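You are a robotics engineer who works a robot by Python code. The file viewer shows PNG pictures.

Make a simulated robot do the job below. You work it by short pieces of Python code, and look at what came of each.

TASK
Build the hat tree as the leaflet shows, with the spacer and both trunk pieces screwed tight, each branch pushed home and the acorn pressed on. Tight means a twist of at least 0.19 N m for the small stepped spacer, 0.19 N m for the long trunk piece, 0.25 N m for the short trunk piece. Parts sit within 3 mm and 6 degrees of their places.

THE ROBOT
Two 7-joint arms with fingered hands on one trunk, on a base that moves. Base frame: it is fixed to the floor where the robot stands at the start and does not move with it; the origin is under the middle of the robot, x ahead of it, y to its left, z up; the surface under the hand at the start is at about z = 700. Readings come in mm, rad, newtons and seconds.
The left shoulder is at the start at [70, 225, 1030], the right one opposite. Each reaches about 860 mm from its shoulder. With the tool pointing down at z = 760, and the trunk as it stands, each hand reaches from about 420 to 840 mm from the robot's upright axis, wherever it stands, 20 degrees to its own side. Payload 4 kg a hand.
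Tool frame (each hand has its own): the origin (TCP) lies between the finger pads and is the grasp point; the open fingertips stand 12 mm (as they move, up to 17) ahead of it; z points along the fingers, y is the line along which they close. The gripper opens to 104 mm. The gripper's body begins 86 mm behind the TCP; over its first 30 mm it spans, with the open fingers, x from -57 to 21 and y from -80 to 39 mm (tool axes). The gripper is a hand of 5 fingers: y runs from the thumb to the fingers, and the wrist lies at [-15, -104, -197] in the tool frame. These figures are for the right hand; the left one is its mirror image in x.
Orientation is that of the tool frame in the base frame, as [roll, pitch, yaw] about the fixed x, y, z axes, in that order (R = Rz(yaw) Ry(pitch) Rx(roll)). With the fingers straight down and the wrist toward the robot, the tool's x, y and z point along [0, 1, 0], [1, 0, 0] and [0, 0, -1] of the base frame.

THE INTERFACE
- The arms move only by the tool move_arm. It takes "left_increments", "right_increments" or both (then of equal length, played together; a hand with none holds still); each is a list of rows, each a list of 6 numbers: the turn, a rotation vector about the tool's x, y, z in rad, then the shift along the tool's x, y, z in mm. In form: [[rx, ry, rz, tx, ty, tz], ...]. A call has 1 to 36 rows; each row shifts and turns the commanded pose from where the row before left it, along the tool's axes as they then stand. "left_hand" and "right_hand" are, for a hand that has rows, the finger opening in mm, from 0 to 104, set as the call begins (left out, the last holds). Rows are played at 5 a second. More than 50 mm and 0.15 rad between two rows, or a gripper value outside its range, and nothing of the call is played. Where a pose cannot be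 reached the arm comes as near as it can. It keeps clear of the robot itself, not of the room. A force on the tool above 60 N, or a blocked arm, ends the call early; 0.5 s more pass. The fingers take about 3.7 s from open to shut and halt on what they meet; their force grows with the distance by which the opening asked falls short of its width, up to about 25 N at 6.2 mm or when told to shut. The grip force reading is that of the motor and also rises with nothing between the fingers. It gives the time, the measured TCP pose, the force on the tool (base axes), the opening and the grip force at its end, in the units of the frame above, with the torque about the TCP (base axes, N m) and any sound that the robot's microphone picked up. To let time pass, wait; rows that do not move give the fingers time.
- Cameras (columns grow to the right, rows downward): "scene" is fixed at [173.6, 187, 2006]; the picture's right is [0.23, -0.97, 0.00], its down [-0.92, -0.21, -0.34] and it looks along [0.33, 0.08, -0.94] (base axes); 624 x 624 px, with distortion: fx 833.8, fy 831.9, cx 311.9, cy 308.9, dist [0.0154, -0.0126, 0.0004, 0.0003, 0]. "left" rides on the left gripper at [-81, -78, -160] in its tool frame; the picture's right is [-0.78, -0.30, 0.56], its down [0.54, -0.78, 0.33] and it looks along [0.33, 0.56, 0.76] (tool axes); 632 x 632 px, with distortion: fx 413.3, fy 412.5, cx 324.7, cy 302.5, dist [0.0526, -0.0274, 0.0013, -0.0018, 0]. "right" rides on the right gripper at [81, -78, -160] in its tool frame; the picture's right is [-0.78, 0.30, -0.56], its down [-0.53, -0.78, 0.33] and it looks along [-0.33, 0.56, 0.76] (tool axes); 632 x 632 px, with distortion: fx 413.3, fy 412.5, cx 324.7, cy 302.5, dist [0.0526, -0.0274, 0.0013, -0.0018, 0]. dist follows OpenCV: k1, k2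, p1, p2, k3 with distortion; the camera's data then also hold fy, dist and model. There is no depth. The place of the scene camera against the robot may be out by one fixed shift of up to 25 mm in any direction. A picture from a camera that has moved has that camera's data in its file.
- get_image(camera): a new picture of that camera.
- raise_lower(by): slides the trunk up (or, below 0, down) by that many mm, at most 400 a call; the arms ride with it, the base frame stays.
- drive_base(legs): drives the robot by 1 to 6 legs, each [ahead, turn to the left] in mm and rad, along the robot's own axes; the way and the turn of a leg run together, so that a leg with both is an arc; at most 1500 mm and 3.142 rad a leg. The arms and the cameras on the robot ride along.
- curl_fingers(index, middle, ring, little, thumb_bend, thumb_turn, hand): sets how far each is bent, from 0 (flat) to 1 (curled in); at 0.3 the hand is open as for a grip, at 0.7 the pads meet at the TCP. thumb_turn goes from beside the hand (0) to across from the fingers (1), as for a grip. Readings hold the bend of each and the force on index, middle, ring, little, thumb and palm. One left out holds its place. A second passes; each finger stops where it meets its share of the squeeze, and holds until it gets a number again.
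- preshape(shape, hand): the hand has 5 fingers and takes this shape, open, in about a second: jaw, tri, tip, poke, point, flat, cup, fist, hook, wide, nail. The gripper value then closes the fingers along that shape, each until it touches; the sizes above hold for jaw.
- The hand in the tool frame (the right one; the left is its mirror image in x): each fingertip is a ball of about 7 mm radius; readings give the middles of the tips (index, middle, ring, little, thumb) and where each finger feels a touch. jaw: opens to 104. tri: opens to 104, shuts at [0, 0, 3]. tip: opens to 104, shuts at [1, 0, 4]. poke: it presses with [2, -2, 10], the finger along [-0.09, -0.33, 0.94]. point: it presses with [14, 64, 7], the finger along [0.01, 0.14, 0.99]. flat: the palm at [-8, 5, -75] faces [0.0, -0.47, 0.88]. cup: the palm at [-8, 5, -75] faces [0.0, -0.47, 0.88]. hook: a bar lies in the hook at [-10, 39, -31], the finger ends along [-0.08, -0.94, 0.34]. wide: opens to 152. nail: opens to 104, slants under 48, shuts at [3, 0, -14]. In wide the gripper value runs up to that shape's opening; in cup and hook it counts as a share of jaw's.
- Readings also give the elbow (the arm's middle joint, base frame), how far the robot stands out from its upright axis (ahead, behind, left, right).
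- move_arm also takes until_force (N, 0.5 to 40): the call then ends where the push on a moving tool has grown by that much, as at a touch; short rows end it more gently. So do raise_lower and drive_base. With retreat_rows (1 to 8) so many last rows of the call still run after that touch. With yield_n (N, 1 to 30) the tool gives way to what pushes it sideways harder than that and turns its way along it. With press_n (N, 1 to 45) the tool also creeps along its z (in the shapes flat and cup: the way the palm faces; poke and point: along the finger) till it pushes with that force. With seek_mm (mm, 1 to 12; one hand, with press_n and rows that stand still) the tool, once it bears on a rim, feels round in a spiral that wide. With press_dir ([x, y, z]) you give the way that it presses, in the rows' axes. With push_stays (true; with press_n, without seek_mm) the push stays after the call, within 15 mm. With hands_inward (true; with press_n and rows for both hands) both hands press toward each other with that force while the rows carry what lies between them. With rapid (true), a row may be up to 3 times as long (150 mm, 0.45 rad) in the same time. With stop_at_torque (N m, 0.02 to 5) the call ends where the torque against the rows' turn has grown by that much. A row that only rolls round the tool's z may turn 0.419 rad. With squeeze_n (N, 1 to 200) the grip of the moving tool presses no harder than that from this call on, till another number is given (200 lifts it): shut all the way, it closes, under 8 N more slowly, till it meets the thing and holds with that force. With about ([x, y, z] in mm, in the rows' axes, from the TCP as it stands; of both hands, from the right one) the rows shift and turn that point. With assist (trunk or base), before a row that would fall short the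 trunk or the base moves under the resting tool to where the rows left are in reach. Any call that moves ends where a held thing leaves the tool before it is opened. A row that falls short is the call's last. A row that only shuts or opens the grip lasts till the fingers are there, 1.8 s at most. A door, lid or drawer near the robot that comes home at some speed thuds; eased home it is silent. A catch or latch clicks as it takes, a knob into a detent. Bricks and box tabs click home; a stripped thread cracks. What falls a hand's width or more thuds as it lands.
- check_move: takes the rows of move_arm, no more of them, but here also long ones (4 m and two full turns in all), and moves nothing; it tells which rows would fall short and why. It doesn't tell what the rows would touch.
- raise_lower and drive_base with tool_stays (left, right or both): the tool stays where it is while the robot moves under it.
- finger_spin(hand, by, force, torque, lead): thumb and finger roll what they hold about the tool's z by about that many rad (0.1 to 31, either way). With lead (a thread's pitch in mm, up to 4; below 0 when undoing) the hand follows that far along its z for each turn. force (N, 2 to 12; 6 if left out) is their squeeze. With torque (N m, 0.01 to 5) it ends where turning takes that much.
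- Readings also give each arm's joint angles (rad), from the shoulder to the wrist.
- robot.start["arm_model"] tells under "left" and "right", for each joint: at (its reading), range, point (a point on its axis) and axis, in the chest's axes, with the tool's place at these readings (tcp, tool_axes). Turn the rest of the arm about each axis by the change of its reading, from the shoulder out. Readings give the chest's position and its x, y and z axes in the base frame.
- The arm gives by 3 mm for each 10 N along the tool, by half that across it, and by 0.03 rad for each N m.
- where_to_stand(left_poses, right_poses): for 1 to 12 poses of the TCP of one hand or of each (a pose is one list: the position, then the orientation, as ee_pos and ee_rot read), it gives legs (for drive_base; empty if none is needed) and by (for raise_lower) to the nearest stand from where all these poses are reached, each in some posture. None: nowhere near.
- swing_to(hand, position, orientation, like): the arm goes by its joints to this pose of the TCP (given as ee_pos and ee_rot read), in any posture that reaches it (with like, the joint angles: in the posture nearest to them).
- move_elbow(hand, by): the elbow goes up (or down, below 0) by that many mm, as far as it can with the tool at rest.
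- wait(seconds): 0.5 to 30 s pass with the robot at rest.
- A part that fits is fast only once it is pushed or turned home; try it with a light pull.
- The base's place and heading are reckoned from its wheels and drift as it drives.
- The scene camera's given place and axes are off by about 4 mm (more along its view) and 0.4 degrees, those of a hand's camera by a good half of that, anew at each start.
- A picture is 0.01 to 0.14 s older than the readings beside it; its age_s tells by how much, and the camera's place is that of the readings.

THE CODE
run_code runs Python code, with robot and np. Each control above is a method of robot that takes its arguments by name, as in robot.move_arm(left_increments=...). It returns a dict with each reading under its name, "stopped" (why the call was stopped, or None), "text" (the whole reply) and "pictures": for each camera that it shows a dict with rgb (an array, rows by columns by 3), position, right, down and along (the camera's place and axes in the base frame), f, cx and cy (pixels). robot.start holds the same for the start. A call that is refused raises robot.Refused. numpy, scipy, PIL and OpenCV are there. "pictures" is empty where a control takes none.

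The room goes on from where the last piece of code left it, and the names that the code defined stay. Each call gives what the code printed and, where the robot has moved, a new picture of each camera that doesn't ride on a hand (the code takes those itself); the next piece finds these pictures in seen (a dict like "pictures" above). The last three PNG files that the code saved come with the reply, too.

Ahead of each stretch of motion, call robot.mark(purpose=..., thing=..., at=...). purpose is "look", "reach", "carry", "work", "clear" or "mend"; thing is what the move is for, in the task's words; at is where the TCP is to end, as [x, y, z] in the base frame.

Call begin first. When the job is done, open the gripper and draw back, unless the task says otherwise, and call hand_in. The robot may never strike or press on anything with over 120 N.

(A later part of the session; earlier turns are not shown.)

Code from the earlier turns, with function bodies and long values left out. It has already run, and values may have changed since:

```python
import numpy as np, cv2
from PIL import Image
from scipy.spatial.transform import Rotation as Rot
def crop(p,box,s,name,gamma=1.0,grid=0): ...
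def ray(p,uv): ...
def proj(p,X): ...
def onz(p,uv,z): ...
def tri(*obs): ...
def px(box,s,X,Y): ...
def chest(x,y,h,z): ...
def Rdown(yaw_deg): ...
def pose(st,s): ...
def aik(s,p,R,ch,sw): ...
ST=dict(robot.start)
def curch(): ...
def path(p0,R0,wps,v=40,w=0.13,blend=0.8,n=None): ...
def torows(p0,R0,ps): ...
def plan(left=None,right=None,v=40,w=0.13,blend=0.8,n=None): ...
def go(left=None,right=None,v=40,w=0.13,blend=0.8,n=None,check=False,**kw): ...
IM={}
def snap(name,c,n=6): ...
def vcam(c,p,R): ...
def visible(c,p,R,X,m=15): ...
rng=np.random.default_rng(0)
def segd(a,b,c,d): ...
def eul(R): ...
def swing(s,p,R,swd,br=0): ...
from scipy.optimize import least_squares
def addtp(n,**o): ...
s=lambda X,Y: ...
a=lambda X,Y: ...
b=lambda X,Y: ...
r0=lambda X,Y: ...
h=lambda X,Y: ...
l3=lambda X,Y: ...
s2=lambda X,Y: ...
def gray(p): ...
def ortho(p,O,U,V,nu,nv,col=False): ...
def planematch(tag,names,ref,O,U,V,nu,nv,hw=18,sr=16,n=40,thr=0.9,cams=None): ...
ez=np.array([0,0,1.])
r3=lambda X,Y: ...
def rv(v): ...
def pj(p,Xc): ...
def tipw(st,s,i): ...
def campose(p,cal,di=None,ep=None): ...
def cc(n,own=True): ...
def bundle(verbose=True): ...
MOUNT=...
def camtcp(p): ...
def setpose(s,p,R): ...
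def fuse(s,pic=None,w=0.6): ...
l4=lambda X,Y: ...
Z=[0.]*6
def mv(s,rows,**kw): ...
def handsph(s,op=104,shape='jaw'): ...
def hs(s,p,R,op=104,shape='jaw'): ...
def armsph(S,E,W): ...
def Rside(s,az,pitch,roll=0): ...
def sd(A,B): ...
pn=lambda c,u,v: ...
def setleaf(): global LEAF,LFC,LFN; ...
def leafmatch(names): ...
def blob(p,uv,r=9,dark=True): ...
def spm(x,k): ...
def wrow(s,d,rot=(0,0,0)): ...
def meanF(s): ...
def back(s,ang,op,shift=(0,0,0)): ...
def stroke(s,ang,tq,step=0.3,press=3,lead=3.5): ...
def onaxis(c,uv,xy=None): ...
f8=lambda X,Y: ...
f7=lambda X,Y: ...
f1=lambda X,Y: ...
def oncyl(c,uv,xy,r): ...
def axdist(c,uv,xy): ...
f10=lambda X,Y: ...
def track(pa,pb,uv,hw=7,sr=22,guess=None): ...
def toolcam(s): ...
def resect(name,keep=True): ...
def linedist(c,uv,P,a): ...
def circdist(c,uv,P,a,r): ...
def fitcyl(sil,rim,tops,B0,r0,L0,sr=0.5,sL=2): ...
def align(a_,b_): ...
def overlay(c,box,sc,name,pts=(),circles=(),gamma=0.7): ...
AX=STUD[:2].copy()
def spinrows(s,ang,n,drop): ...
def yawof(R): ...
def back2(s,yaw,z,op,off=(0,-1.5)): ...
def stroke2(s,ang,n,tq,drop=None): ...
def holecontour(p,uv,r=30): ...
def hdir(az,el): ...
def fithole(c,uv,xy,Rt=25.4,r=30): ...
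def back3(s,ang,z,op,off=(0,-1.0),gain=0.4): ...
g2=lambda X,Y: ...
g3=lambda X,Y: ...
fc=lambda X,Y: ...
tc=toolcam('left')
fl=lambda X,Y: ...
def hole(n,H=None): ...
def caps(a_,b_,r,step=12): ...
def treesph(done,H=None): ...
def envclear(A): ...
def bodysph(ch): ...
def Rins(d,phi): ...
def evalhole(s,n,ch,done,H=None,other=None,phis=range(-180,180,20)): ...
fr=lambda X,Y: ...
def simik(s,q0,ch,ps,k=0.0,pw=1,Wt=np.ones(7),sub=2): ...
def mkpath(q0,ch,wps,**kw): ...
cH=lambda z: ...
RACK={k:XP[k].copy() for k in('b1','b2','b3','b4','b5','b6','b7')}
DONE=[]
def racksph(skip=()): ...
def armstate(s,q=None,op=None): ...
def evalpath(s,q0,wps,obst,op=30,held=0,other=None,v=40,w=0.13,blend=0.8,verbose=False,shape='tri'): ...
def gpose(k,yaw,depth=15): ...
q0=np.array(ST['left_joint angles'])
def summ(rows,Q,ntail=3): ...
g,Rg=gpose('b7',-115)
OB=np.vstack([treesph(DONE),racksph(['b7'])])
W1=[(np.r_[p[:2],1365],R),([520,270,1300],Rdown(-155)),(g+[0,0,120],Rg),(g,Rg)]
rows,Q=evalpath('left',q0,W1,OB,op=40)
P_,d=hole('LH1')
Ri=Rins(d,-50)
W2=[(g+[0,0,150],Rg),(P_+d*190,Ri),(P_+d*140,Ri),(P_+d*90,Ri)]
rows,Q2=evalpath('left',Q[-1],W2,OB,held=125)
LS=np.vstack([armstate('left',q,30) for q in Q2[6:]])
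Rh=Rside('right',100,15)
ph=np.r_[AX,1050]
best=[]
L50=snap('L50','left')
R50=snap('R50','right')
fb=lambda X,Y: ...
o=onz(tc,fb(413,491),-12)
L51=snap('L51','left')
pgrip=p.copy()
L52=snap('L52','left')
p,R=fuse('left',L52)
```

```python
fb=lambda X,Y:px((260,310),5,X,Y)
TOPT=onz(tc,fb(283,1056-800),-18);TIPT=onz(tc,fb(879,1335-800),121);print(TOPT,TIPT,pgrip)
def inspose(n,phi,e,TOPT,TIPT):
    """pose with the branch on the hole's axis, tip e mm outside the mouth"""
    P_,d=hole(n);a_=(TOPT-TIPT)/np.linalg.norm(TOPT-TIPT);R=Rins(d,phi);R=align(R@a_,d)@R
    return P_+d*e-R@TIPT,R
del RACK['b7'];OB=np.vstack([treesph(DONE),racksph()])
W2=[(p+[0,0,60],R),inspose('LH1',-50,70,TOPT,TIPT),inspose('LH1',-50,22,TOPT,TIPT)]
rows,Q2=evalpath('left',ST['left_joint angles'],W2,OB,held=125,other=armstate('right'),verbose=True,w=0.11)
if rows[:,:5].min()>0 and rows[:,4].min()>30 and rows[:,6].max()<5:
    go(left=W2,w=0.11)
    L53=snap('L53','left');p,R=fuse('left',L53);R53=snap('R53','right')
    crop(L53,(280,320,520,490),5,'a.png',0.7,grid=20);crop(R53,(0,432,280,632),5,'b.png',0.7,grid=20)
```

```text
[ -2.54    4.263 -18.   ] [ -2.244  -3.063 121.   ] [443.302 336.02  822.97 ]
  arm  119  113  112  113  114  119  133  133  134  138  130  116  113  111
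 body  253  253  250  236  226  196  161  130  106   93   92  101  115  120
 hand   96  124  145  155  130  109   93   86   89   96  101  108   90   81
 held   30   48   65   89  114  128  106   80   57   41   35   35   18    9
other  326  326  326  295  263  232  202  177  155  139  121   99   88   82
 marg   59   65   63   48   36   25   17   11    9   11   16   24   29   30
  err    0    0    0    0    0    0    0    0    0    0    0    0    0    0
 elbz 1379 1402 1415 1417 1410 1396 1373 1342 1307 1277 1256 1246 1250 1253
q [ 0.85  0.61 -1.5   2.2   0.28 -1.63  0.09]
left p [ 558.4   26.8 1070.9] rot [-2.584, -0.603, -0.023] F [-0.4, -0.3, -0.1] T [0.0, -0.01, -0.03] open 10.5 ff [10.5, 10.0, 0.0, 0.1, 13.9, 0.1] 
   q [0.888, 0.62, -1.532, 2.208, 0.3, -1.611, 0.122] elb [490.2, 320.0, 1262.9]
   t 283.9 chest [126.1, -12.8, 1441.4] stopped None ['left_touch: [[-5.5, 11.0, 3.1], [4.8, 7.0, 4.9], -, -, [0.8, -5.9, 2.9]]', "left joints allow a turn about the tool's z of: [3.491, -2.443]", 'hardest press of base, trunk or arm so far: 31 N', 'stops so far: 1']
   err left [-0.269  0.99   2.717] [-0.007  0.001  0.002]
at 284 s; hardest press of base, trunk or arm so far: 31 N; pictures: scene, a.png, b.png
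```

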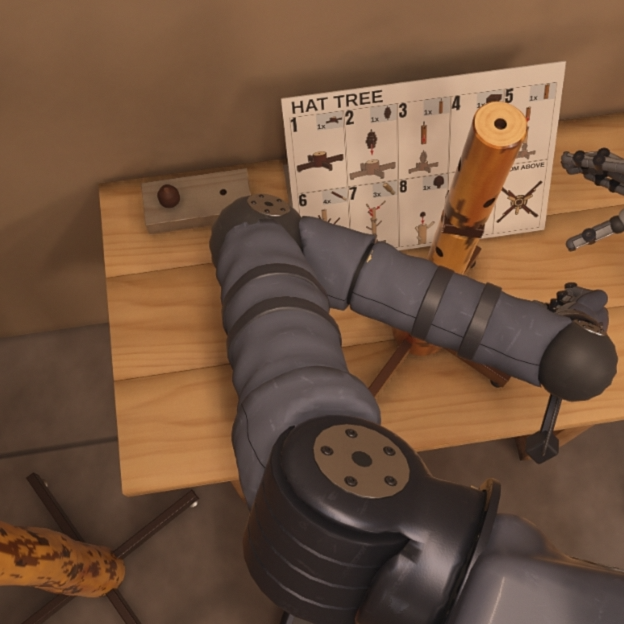

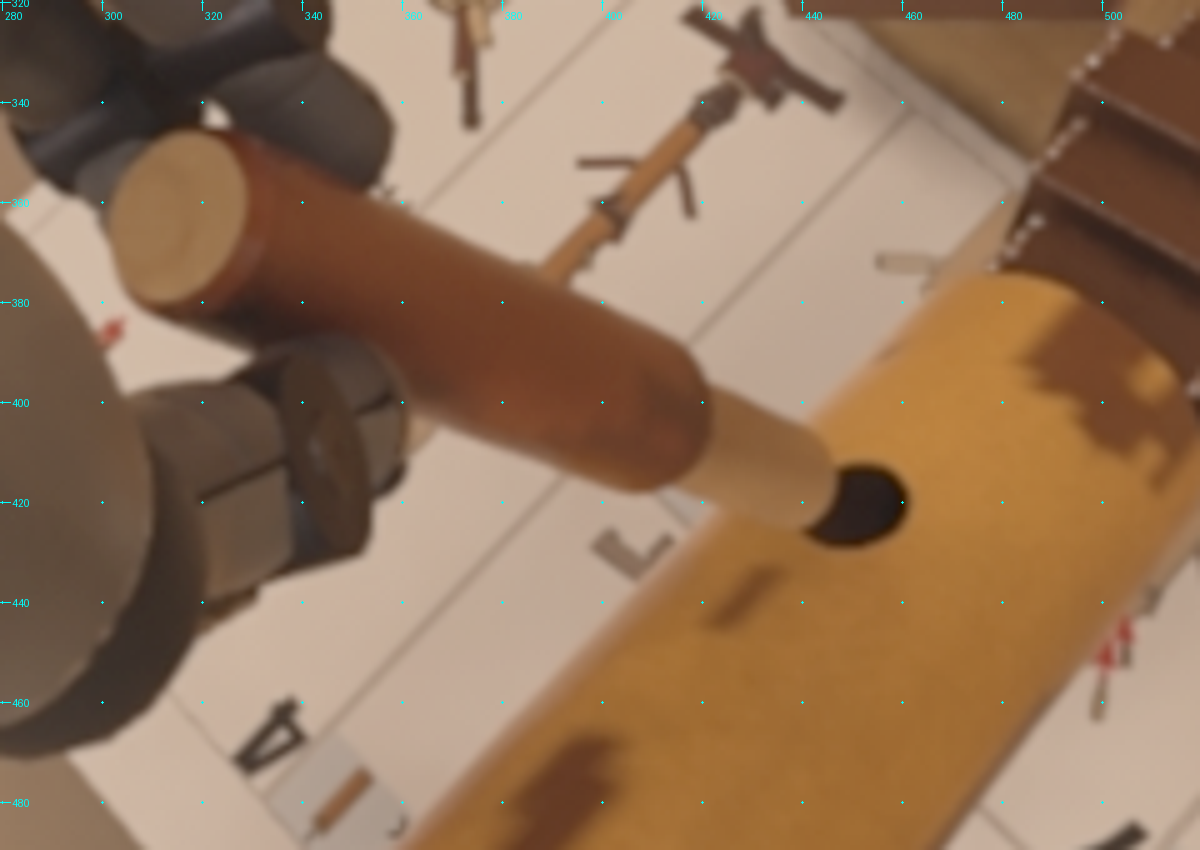

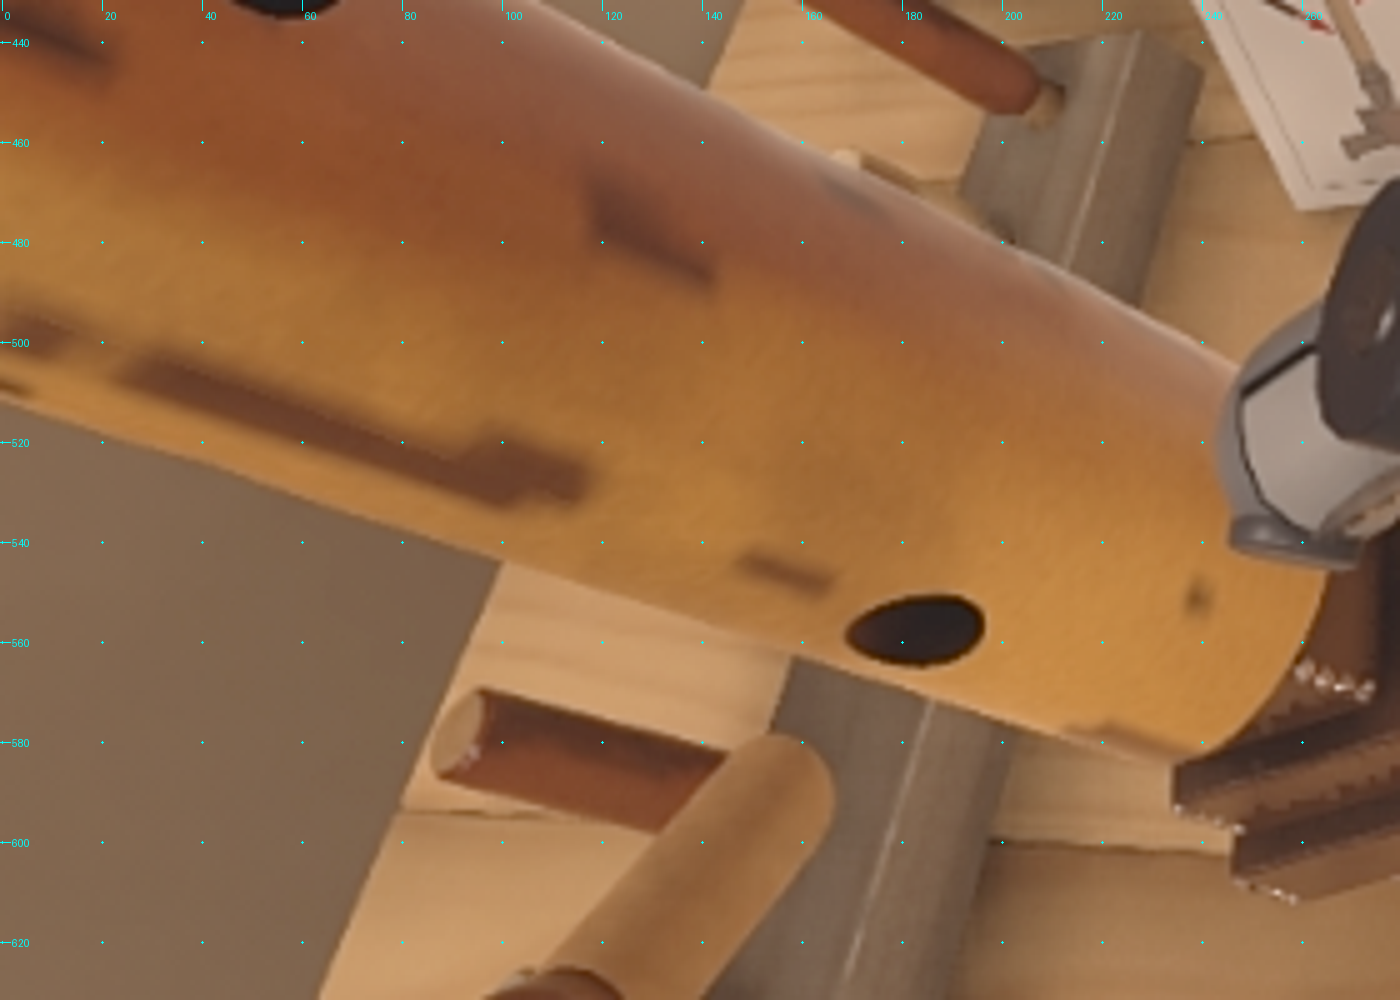

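```python
cl=resect('L53');cr=resect('R53');fl=lambda X,Y:px((280,320),5,X,Y);fr=lambda X,Y:px((0,432),5,X,Y)
sil=[(cl,fl(*u)) for u in[(730,391),(800,423),(700,501),(770,527)]]+[(cr,fr(*u)) for u in[(570,928),(650,841),(725,757),(705,985),(760,910),(820,833)]]
rim=[(cl,fl(*u)) for u in[(830,445),(839,478),(825,512),(800,529)]]+[(cr,fr(*u)) for u in[(775,735),(810,748),(832,780)]]
sho=[(cl,fl(*u)) for u in[(695,358),(713,410),(695,465),(650,491)]]+[(cr,fr(*u)) for u in[(560,968),(610,985)]]
P_,d=hole('LH1')
def f(x):
    B=x[:3];T=x[3:6];a_=(T-B)/np.linalg.norm(T-B)
    return np.r_[[abs(linedist(c,u,B,a_))-x[6] for c,u in sil],[circdist(c,np.array(u),B,a_,x[6]) for c,u in rim],[circdist(c,np.array(u),B+a_*x[7],a_,x[8]) for c,u in sho],(proj(cl,T)-fl(181,217))*.45,((R.T@(T-p))[2]+18.5)*.3]
sol=least_squares(f,np.r_[p+R@TIPT,p+R@TOPT,7,42,9]);x=sol.x;print(x,sol.fun.round(1))
B,T=x[:3],x[3:6];a_=(T-B)/np.linalg.norm(T-B);print('len',np.linalg.norm(T-B),'axis',a_,d,'tip tool',R.T@(B-p),'top tool',R.T@(T-p))
Hm,e=tri((cl,fl(857,506)),(cr,fr(915,630)));print('hole',Hm,e,P_)
fithole(cr,fr(915,630),AX,r=18);fithole(cr,(51,421),AX,r=24)
print('tip - hole',(B-Hm)@d,(B-Hm)-d*((B-Hm)@d))
```

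```text
lf {'L53': 20}
L53 20 [ 0.5  0.3 -0.1  0.3 -0.4  0.4]
lf {'R53': 25}
R53 25 [-0.5 -0.2  1.6  1.1  0.4  1. ]
[ 617.94    92.2    983.346  546.913   13.968 1082.008    6.929   51.257
    9.683] [ 0.3  0.6  0.1  0.   0.2  0.1  0.2 -0.2 -0.5 -0.6  0.5 -0.  -0.5 -0.3
  2.  -2.   0.2  0.2  0.2  0.2 -0.3 -0.8  0.6  0.3 -0.1 -0.5]
len 144.56575072540824 axis [-0.491 -0.541  0.682] [-0.482 -0.566  0.669] tip tool [ -2.385  -1.954 124.271] top tool [ -3.264   2.14  -20.234]
hole [626.061 104.607 968.919] [0.0, 0.0] [626.476 104.084 969.5  ]
az -135.6 el 32.4 z 968.4 r 8.44 rms 0.09
az -40.5 el 45.0 z 1089.7 r 6.87 rms 0.04
tip - hole 20.586819181266154 [ 1.793 -0.754  0.652]
at 284 s; hardest press of base, trunk or arm so far: 31 N; pictures: none, as the robot has not moved
```

```python
def circdist(c,uv,P,a,r):
    o,d_=ray(c,uv);X=o+d_*((P-o)@a)/(d_@a);v=X-P;n=np.linalg.norm(v);t=np.cross(a,v/n);m=np.cross(t,d_);m/=np.linalg.norm(m)
    return (n-r)*abs(m@v/n)
sol=least_squares(f,x);x=sol.x;print(x,sol.fun.round(1))
B,T=x[:3],x[3:6];a_=(T-B)/np.linalg.norm(T-B);print('len',np.linalg.norm(T-B),'axis',a_,d,'tip tool',R.T@(B-p),'top tool',R.T@(T-p));print('tip - hole',(B-Hm)@d,(B-Hm)-d*((B-Hm)@d))
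overlay(cr,(60,520,220,632),5,'c.png',[B,Hm],[(B,a_,x[6]),(B+a_*x[7],a_,x[8])])
TIPT,TOPT=R.T@(B-p),R.T@(T-p)
Rg=align(a_,d)@R
go(left=[(Hm+d*9-Rg@TIPT,Rg)],v=8)
L54=snap('L54','left');p,R=fuse('left',L54);R54=snap('R54','right');e_=(p+R@TIPT-Hm)@d;print(e_,p+R@TIPT-Hm-d*e_)
overlay(resect('L54'),(390,370,490,460),8,'a.png',[Hm],[(Hm+d*e_,d,6.9)]);overlay(resect('R54'),(100,520,220,632),8,'b.png',[Hm],[(Hm+d*e_,d,6.9)])
```

```text
[ 617.843   92.212  983.371  547.413   14.02  1081.894    6.92    51.458
    9.864] [ 0.3  0.6  0.1  0.   0.1  0.1  0.2 -0.1 -0.5 -0.6  0.5 -0.1 -0.5 -0.3
  1.3 -1.4  0.   0.1  0.2  0.2 -0.3 -0.5  0.3  0.2 -0.  -0.4]
len 144.1568905466783 axis [-0.489 -0.542  0.683] [-0.482 -0.566  0.669] tip tool [ -2.451  -2.003 124.212] top tool [ -2.917   2.285 -19.88 ]
tip - hole 20.643271591863993 [ 1.723 -0.71   0.639]
left p [ 563.6   32.1 1059.6] rot [-2.55, -0.602, -0.031] F [0.6, 0.3, -0.1] T [-0.04, 0.01, 0.03] open 9.8 ff [10.4, 9.2, 0.0, 0.1, 13.8, 0.0] 
   q [0.88, 0.616, -1.543, 2.171, 0.291, -1.607, 0.115] elb [491.1, 318.4, 1260.1]
   t 285.2 chest [126.1, -12.9, 1441.4] stopped None ['left_touch: [[-6.7, 11.1, 2.8], [4.9, 7.7, 5.5], -, -, [-1.4, -6.2, 3.0]]', "left joints allow a turn about the tool's z of: [3.491, -2.443]", 'hardest press of base, trunk or arm so far: 31 N', 'stops so far: 1']
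   err left [-0.137  1.564 -0.886] [ 0.004  0.003 -0.003]
7.540988375083681 [-0.002  0.454  0.383]
lf {'L54': 18}
L54 18 [-0.1 -0.   0.3  1.4 -0.  -0.7]
lf {'R54': 25}
R54 25 [-0.5 -0.4  1.6  1.   0.5  0.7]
at 285 s; hardest press of base, trunk or arm so far: 31 N; pictures: scene, c.png, a.png, b.png
```

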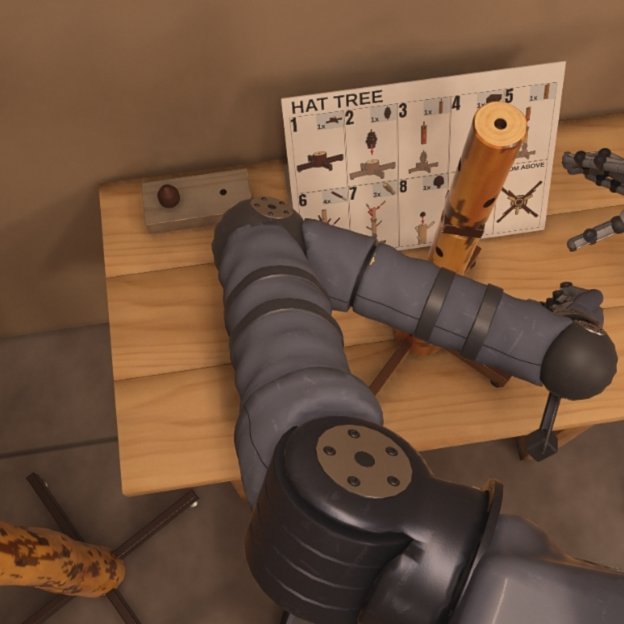

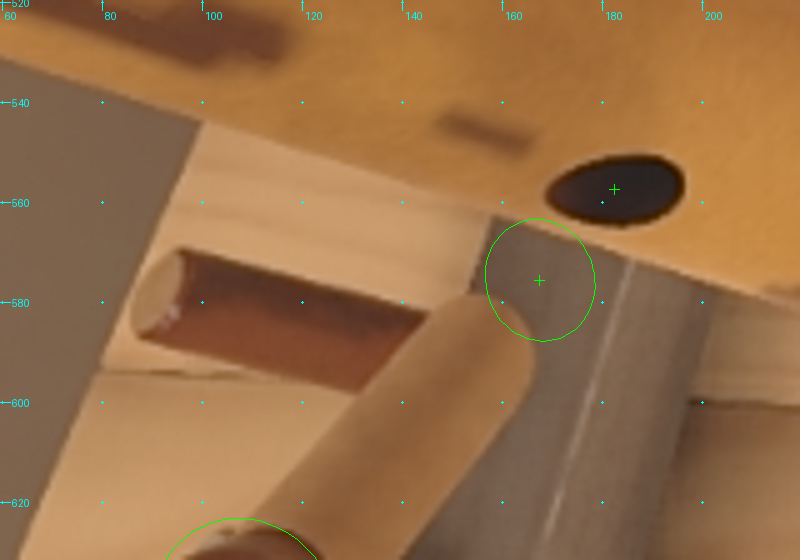

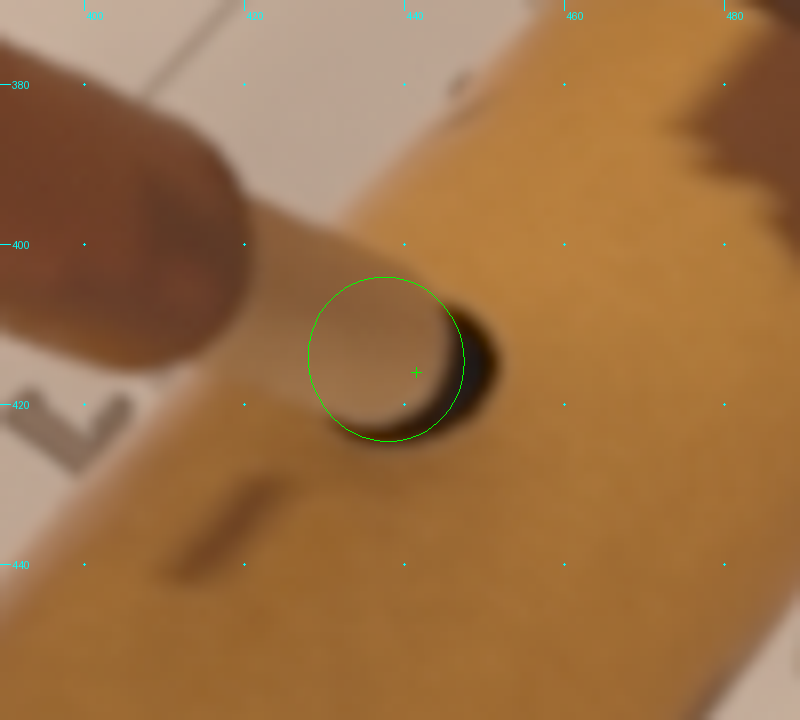

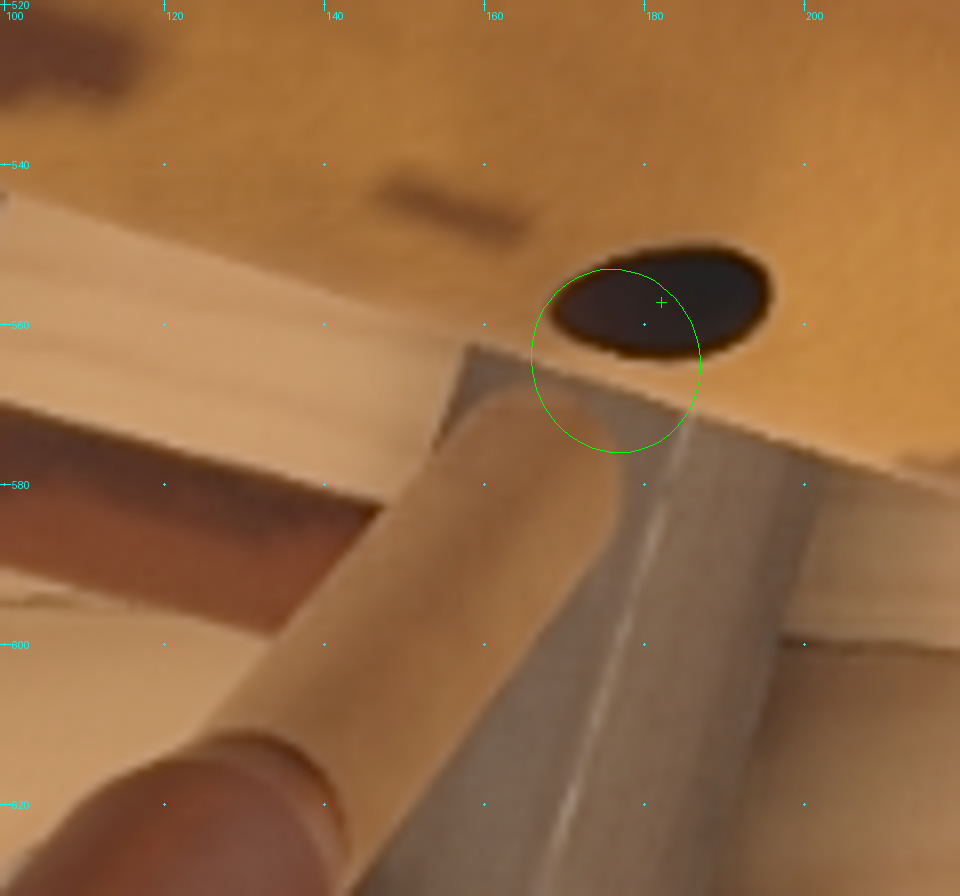

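```python
def ring(P_,a_,r_,n=72):
    e1=np.cross(a_,[0.3,0.9,0.1]);e1/=np.linalg.norm(e1);e2=np.cross(a_,e1);t=np.linspace(0,2*np.pi,n,endpoint=False)[:,None];return P_+r_*(np.cos(t)*e1+np.sin(t)*e2)
NN=np.c_[np.cos(np.linspace(0,2*np.pi,720,endpoint=False)),np.sin(np.linspace(0,2*np.pi,720,endpoint=False))]
def hulld(c,U,A,Bp,r_):
    a_=(Bp-A)/np.linalg.norm(Bp-A);Q=pj(c,(np.vstack([ring(A,a_,r_),ring(Bp,a_,r_)])-c['position'])@np.c_[c['right'],c['down'],c['along']])
    return (np.array(U)@NN.T-(Q@NN.T).max(0)).max(1)
cl,cr=cc('L54'),cc('R54');fl=lambda X,Y:px((390,370),8,X,Y);fr=lambda X,Y:px((100,520),8,X,Y)
UL=[fl(*u) for u in[(280,207),(360,245),(420,282),(447,335),(432,392),(380,427),(325,417),(250,385)]]
UR=[fr(*u) for u in[(215,712),(290,620),(400,493),(455,427),(520,388),(590,410),(622,475),(610,540),(520,665),(400,822)]]
SL=[fl(*u) for u in[(100,82),(200,140),(250,230),(225,320),(150,372),(50,355)]];SR=[fr(*u) for u in[(245,732),(300,752),(335,800),(347,860)]]
tu=track(L53,L54,px((280,320),5,181,217),hw=14,sr=5)[0]
def f(x):
    B=x[:3];T=x[3:6];a_=(T-B)/np.linalg.norm(T-B);S_=B+a_*x[7]
    return np.r_[hulld(cl,UL,B,B+a_*60,x[6]),hulld(cr,UR,B,B+a_*60,x[6]),hulld(cl,SL,S_,T,x[8])*.6,hulld(cr,SR,S_,T,x[8])*.6,(proj(cl,T)-tu),((R.T@(T-p))[2]+18.5)*.5]
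sol=least_squares(f,np.r_[p+R@TIPT+d*14,p+R@TOPT,7,38,9],diff_step=1e-5);x=sol.x;print(x,sol.fun.round(1))
B,T=x[:3],x[3:6];a_=(T-B)/np.linalg.norm(T-B);print('len',np.linalg.norm(T-B),'axis',a_,d,'tip tool',R.T@(B-p),'top tool',R.T@(T-p));print('tip - hole',(B-Hm)@d,(B-Hm)-d*((B-Hm)@d),(B-P_)-d*((B-P_)@d))
overlay(cl,(390,370,490,460),8,'a.png',[Hm,P_],[(B,a_,x[6]),(B+a_*x[7],a_,x[8])]);overlay(cr,(100,520,220,632),8,'b.png',[Hm,P_],[(B,a_,x[6]),(B+a_*x[7],a_,x[8])])
```

```text
[ 615.032   94.764  980.478  557.342   18.816 1068.625    6.981   40.687
    9.265] [-0.4 -0.5 -0.7  0.2  0.6  0.9  0.7  0.1 -0.6 -0.3 -0.4 -0.2 -0.6 -0.2
  0.2  0.6  0.7  0.3  0.3 -0.4 -0.5 -0.5  0.1  0.6 -0.1  0.5  0.2 -0.4
 -0.2 -0.5  1. ]
len 129.8698679886343 axis [-0.444 -0.585  0.679] [-0.482 -0.566  0.669] tip tool [ -4.915  -1.912 113.143] top tool [ -0.557   4.524 -16.494]
tip - hole 18.616149629492085 [-2.064  0.695 -0.898] [-2.713  0.943 -1.154]
at 285 s; hardest press of base, trunk or arm so far: 31 N; pictures: a.png, b.png
```

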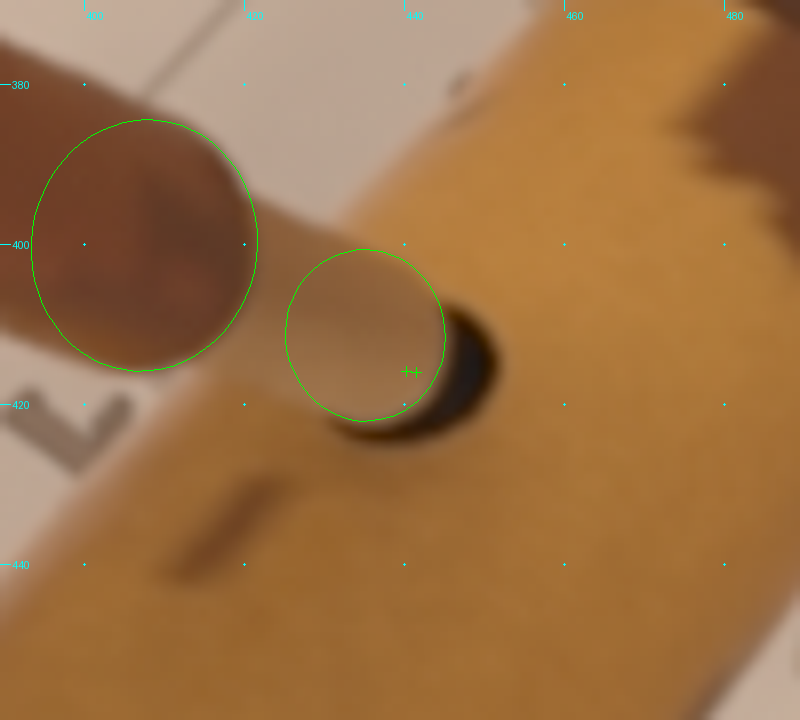

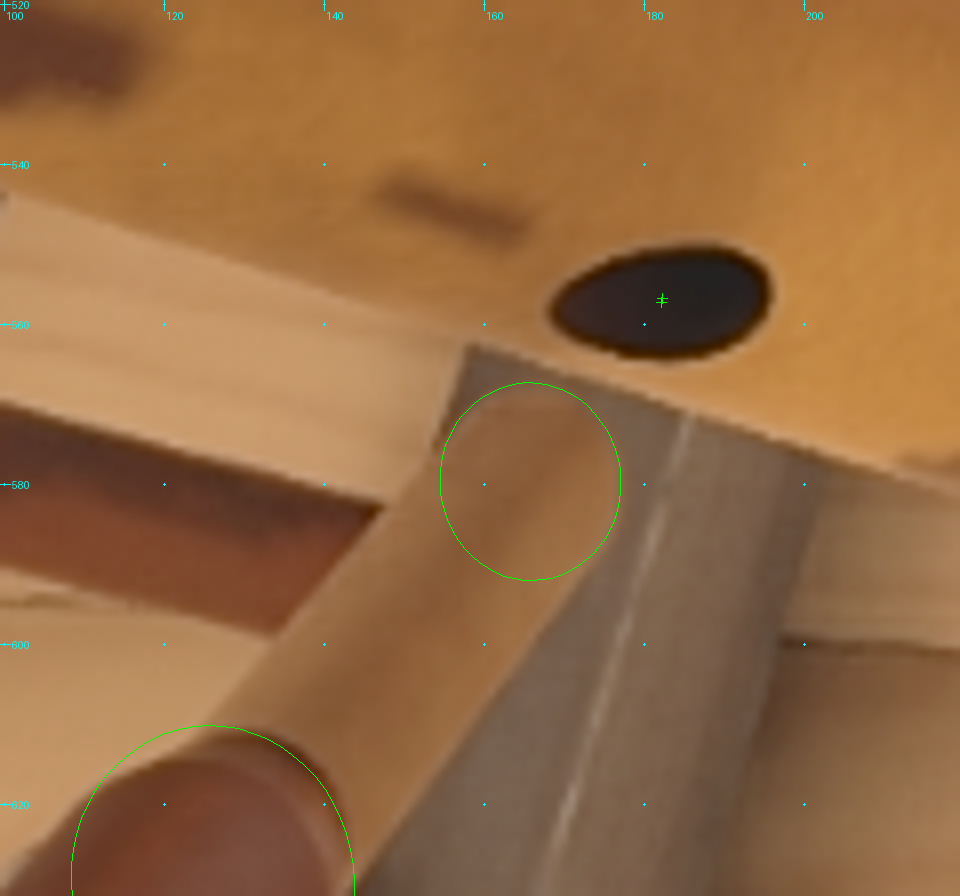

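```python
TIPT,TOPT=R.T@(B-p),R.T@(T-p);Hm=(Hm+P_)/2
def feed(Hm,d,e1,e2,F,step=4):
    p,R=pose(ST,'left');a_=R@(TOPT-TIPT);a_/=np.linalg.norm(a_);Rg=align(a_,d)@R
    ps=path(p,R,[(Hm+d*e1-Rg@TIPT,Rg)],v=6,w=0.04)+[(Hm+d*e-Rg@TIPT,Rg) for e in np.arange(e1-step,e2-0.1,-step)]
    r=mv('left',torows(p,R,ps),until_force=F);return r
def where(Hm,d,pic=None):
    p,R=fuse('left',pic);e_=(p+R@TIPT-Hm)@d;F=np.array(ST['left_wrist_force']);print('e %.1f'%e_,'lat',(p+R@TIPT-Hm-d*e_).round(1),'Fax %.1f'%(F@d),'Flat',(F-d*(F@d)).round(1));return e_
robot.mark(purpose='work',thing='long branch',at=list(Hm+d*82))
feed(Hm,d,9,-35,4)
L55=snap('L55','left');R55=snap('R55','right');e_=where(Hm,d,L55)
overlay(resect('L55'),(280,320,520,490),4,'a.png',[Hm],[(Hm+d*(e_+40.5),d,9.3)]);overlay(resect('R55'),(100,520,260,632),6,'b.png',[Hm],[(Hm+d*(e_+40.5),d,9.3)])
```

```text
left p [ 582.9   59.  1030.5] rot [-2.557, -0.639, -0.057] F [1.0, -1.4, -0.8] T [0.0, 0.03, -0.02] open 9.8 ff [10.4, 9.4, 0.1, 0.1, 13.7, 0.1] 
   q [0.843, 0.716, -1.578, 2.126, 0.201, -1.44, 0.091] elb [472.4, 348.9, 1265.2]
   t 288.8 chest [125.9, -12.8, 1441.4] stopped stopped in row 15 (left hand): the force on the tool changed by as much as was asked; the commanded pose now lies on the row's line, as far along as the tool got ['left_touch: [[-7.0, 10.9, 3.3], [5.4, 8.2, 5.9], -, -, [-1.1, -6.2, 2.2]]', "left joints allow a turn about the tool's z of: [3.316, -2.618]", 'hardest press of base, trunk or arm so far: 31 N', 'stops so far: 1', "stopped in row 15 (left hand): the force on the tool changed by as much as was asked; the commanded pose now lies on the row's line, as far along as the tool got"]
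e -26.3 lat [-0.1  1.2  0.9] Fax -0.2 Flat [ 0.9 -1.5 -0.6]
lf {'L55': 21}
L55 21 [-0.1 -0.5  0.5  0.2 -0.1 -2.6]
lf {'R55': 25}
R55 25 [-0.4 -0.4  1.6  0.9  0.6  0.7]
at 289 s; hardest press of base, trunk or arm so far: 31 N; pictures: scene, a.png, b.png
```

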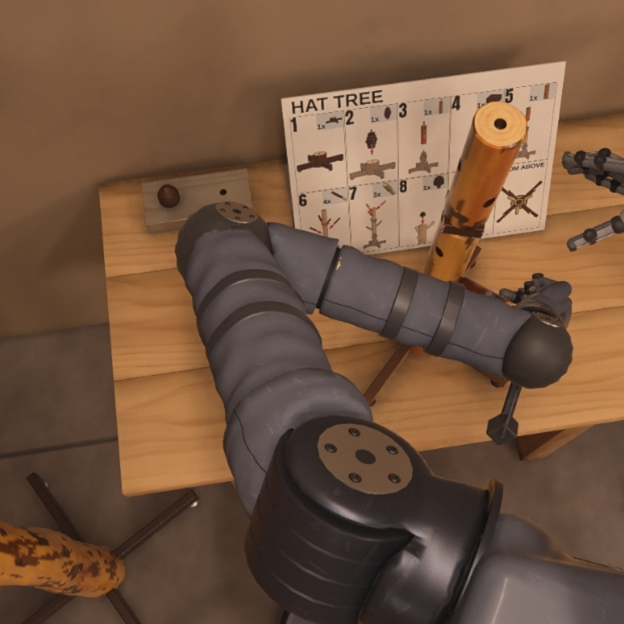

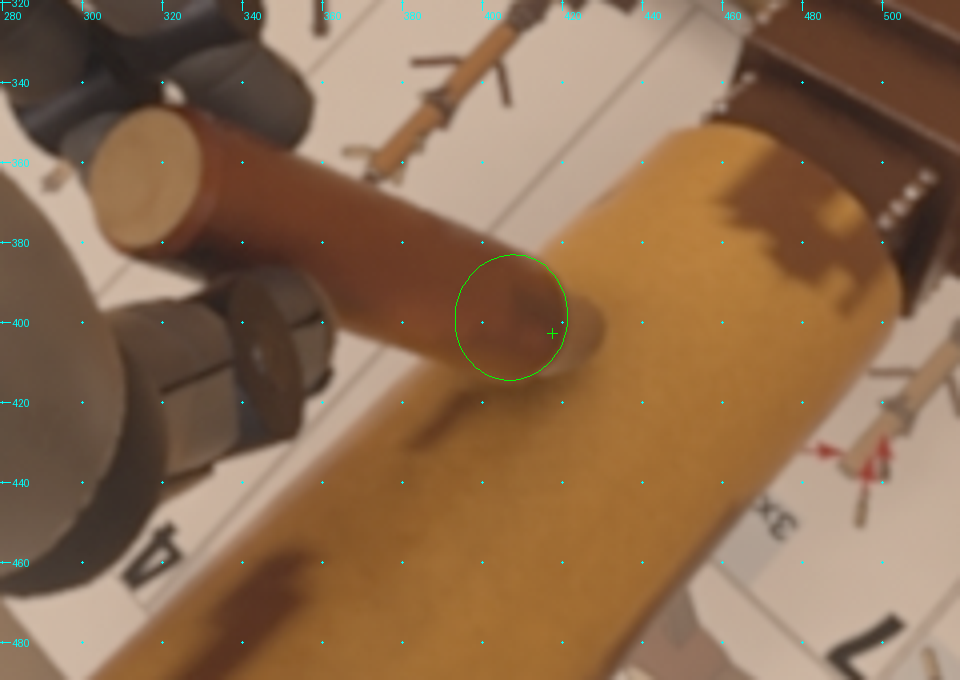

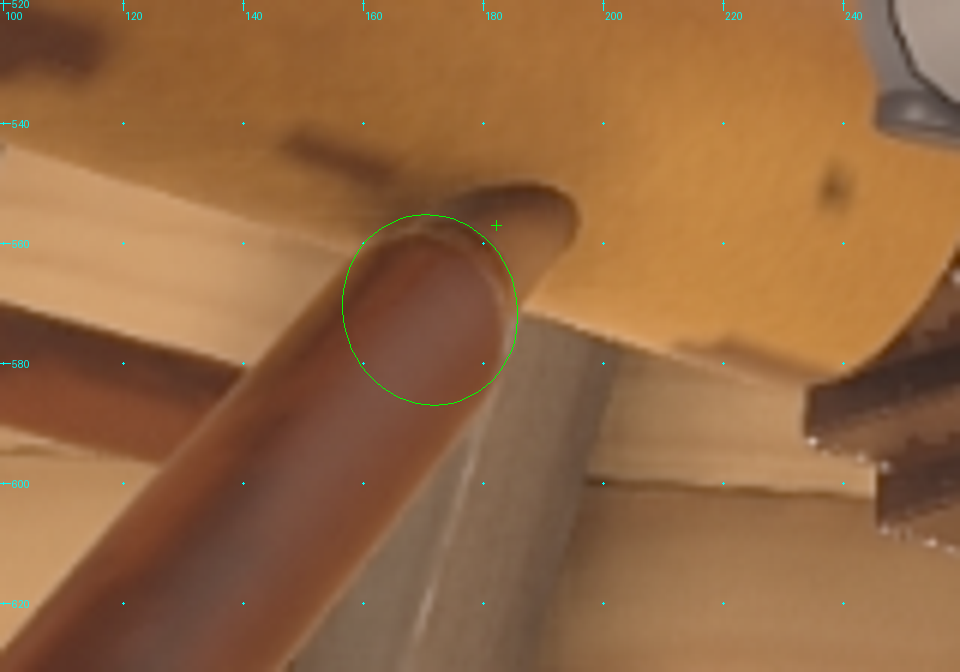

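```python
p,R=pose(ST,'left')
robot.mark(purpose='work',thing='long branch',at=[float(x) for x in p-d*6])
snap('R52a','right');snap('S52a','scene')
F0=np.array(ST['left_wrist_force']);print(F0)
rows=[wrow('left',-d*2.0)]*8
r=mv('left',rows,until_force=12)
print(r['text'])
snap('L52','left');snap('R52','right');snap('S52','scene')
where(Hm,d,IM['L52'])
crop(IM['R52'],(0,0,632,632),1.5,'a.png',0.8);crop(IM['L52'],(0,0,632,632),1.5,'b.png',0.8)
```

```text
[ 1.  -1.4 -0.8]
left p [ 584.4   58.6 1027.3] rot [-2.557, -0.639, -0.057] F [-1.0, -1.7, 0.4] T [-0.04, 0.02, -0.02] open 10.8 ff [12.2, 5.6, 0.0, 0.0, 13.8, 0.0] 
   q [0.84, 0.716, -1.574, 2.115, 0.199, -1.429, 0.087] elb [474.6, 354.0, 1268.2]
   t 290.5 chest [126.1, -12.7, 1441.3] stopped stopped in row 6 (left hand): the force on the tool changed by as much as was asked; the commanded pose now lies on the row's line, as far along as the tool got ['left_touch: [[-5.7, 11.6, 3.4], [5.5, 6.9, 3.1], -, -, [0.2, -5.6, 3.2]]', "left joints allow a turn about the tool's z of: [3.316, -2.618]", 'hardest press of base, trunk or arm so far: 31 N', 'stops so far: 1', "stopped in row 6 (left hand): the force on the tool changed by as much as was asked; the commanded pose now lies on the row's line, as far along as the tool got"]
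time: 290.5
left_ee_pos: [584.4, 58.6, 1027.3]
left_ee_rot: [-2.557, -0.639, -0.057]
left_wrist_force: [-1.0, -1.7, 0.4]
left_wrist_torque: [-0.04, 0.02, -0.02]
left_opening: 10.8
left_grip_force: 15.8
left_shape: tri
left_bend: [0.64, 0.7, 1.0, 1.0, 0.67, 1.0]
left_finger forces: [12.2, 5.6, 0.0, 0.0, 13.8, 0.0]
left_fingertips: [[-7.8, 14.6, 3.8], [9.5, 9.4, 2.3], [24.7, -4.2, -66.6], [36.8, -5.2, -69.6], [0.1, -11.4, 3.4]]
left_touch: [[-5.7, 11.6, 3.4], [5.5, 6.9, 3.1], -, -, [0.2, -5.6, 3.2]]
left_joint angles: [0.84, 0.716, -1.574, 2.115, 0.199, -1.429, 0.087]
left_elbow: [474.6, 354.0, 1268.2]
right_ee_pos: [729.5, -9.0, 1050.9]
right_ee_rot: [-3.133, -1.188, 1.735]
right_wrist_force: [0.0, -0.8, 0.0]
right_wrist_torque: [-0.01, -0.03, 0.0]
right_opening: 103.9
right_grip_force: 0.1
right_shape: jaw
right_bend: [0.3, 0.3, 0.3, 0.3, 0.3, 0.97]
right_finger forces: [0.0, 0.1, 0.0, 0.0, 0.0, 0.0]
right_fingertips: [[6.4, 58.2, 2.9], [-10.4, 59.4, 3.6], [-26.8, 58.8, -0.9], [-43.3, 57.9, -18.7], [0.7, -58.7, 1.7]]
right_joint angles: [0.67, -0.003, -0.646, 0.789, 1.728, -0.792, -0.218]
right_elbow: [363.1, -278.7, 1190.4]
left joints allow a turn about the tool's z of: [3.316, -2.618]
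trunk travel left (down, up): [-935.0, 5.0]
robot x, y, heading: [127.4, -14.3, -0.203]
stands out: [676.0, 270.0, 489.0, 308.0]
chest position: [126.1, -12.7, 1441.3]
chest axes: [[0.9794, -0.2022, -0.0002], [0.2022, 0.9794, 0.0], [0.0002, -0.0001, 1.0]]
hardest press of base, trunk or arm so far: 31 N
stops so far: 1
stopped in row 6 (left hand): the force on the tool changed by as much as was asked; the commanded pose now lies on the row's line, as far along as the tool got
e -29.1 lat [ 1.  -1.1 -0.2] Fax 1.7 Flat [-0.2 -0.7 -0.7]
at 291 s; hardest press of base, trunk or arm so far: 31 N; pictures: scene, a.png, b.png
```

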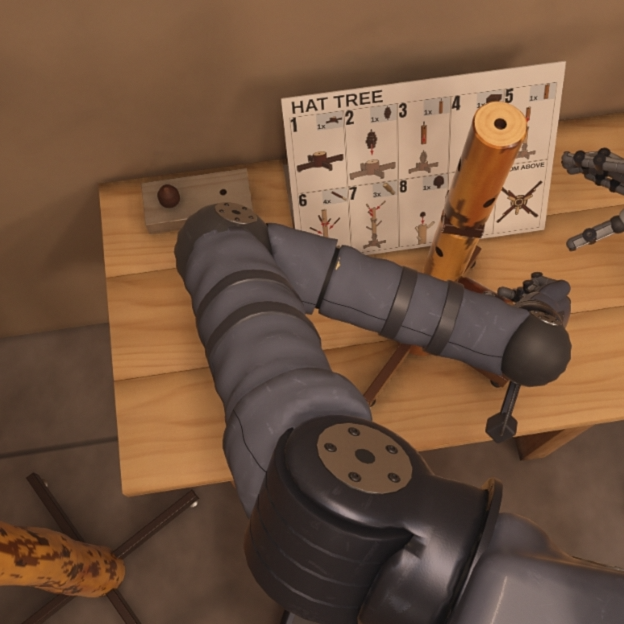

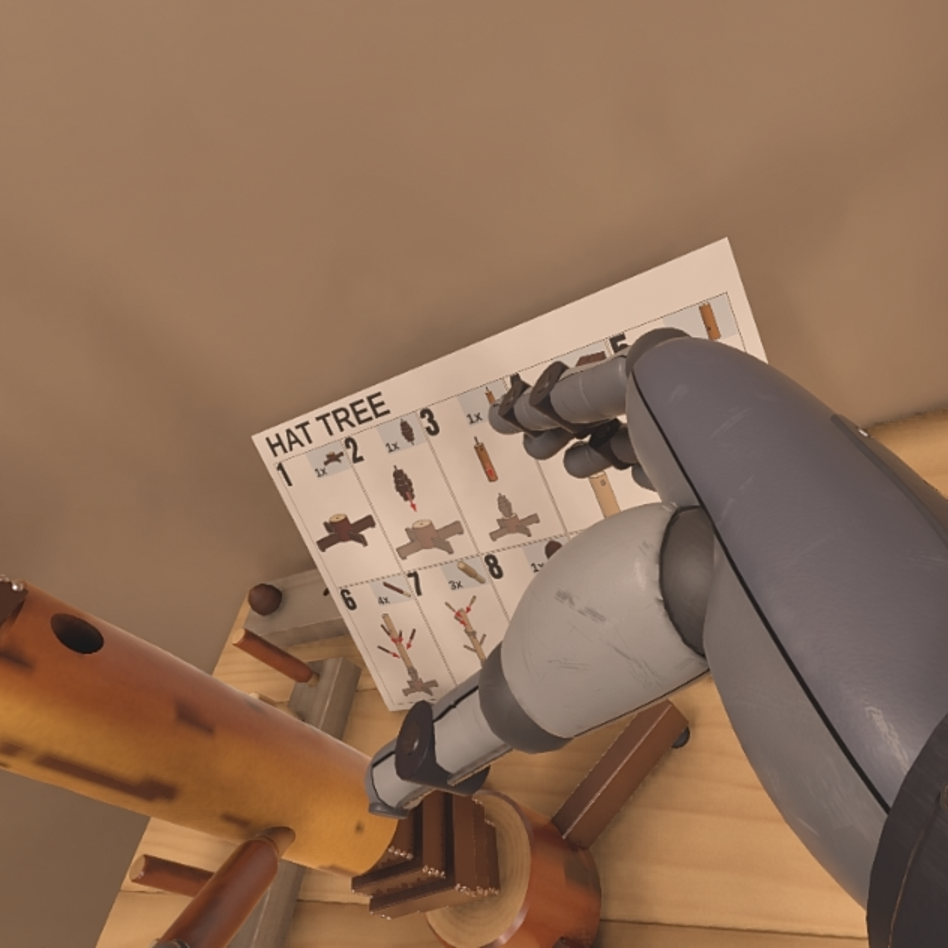

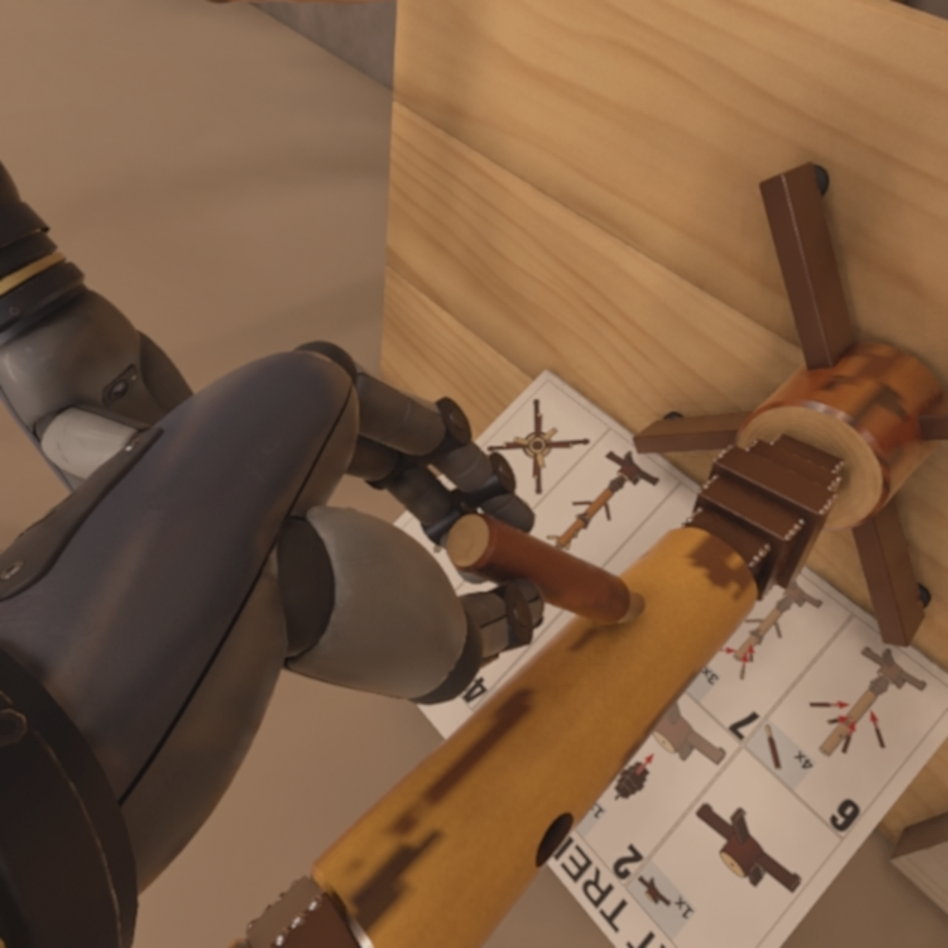

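```python
a=crop(IM['R52a'],(140,520,230,610),8,'t.png',0.7,grid=10);b=crop(IM['R52'],(140,520,230,610),8,'t.png',0.7,grid=10)
im=Image.new('RGB',(1440,720));im.paste(a,(0,0));im.paste(b,(720,0));im.save('a.png')
print([k for k in IM][-12:])
crop(IM['L52'],(280,320,460,440),7,'b.png',0.7,grid=10)
import os;os.remove('t.png')
```

```text
['L51', 'L52', 'L53', 'R53', 'L54', 'R54', 'L55', 'R55', 'R52a', 'S52a', 'R52', 'S52']
at 291 s; hardest press of base, trunk or arm so far: 31 N; pictures: a.png, b.png
```

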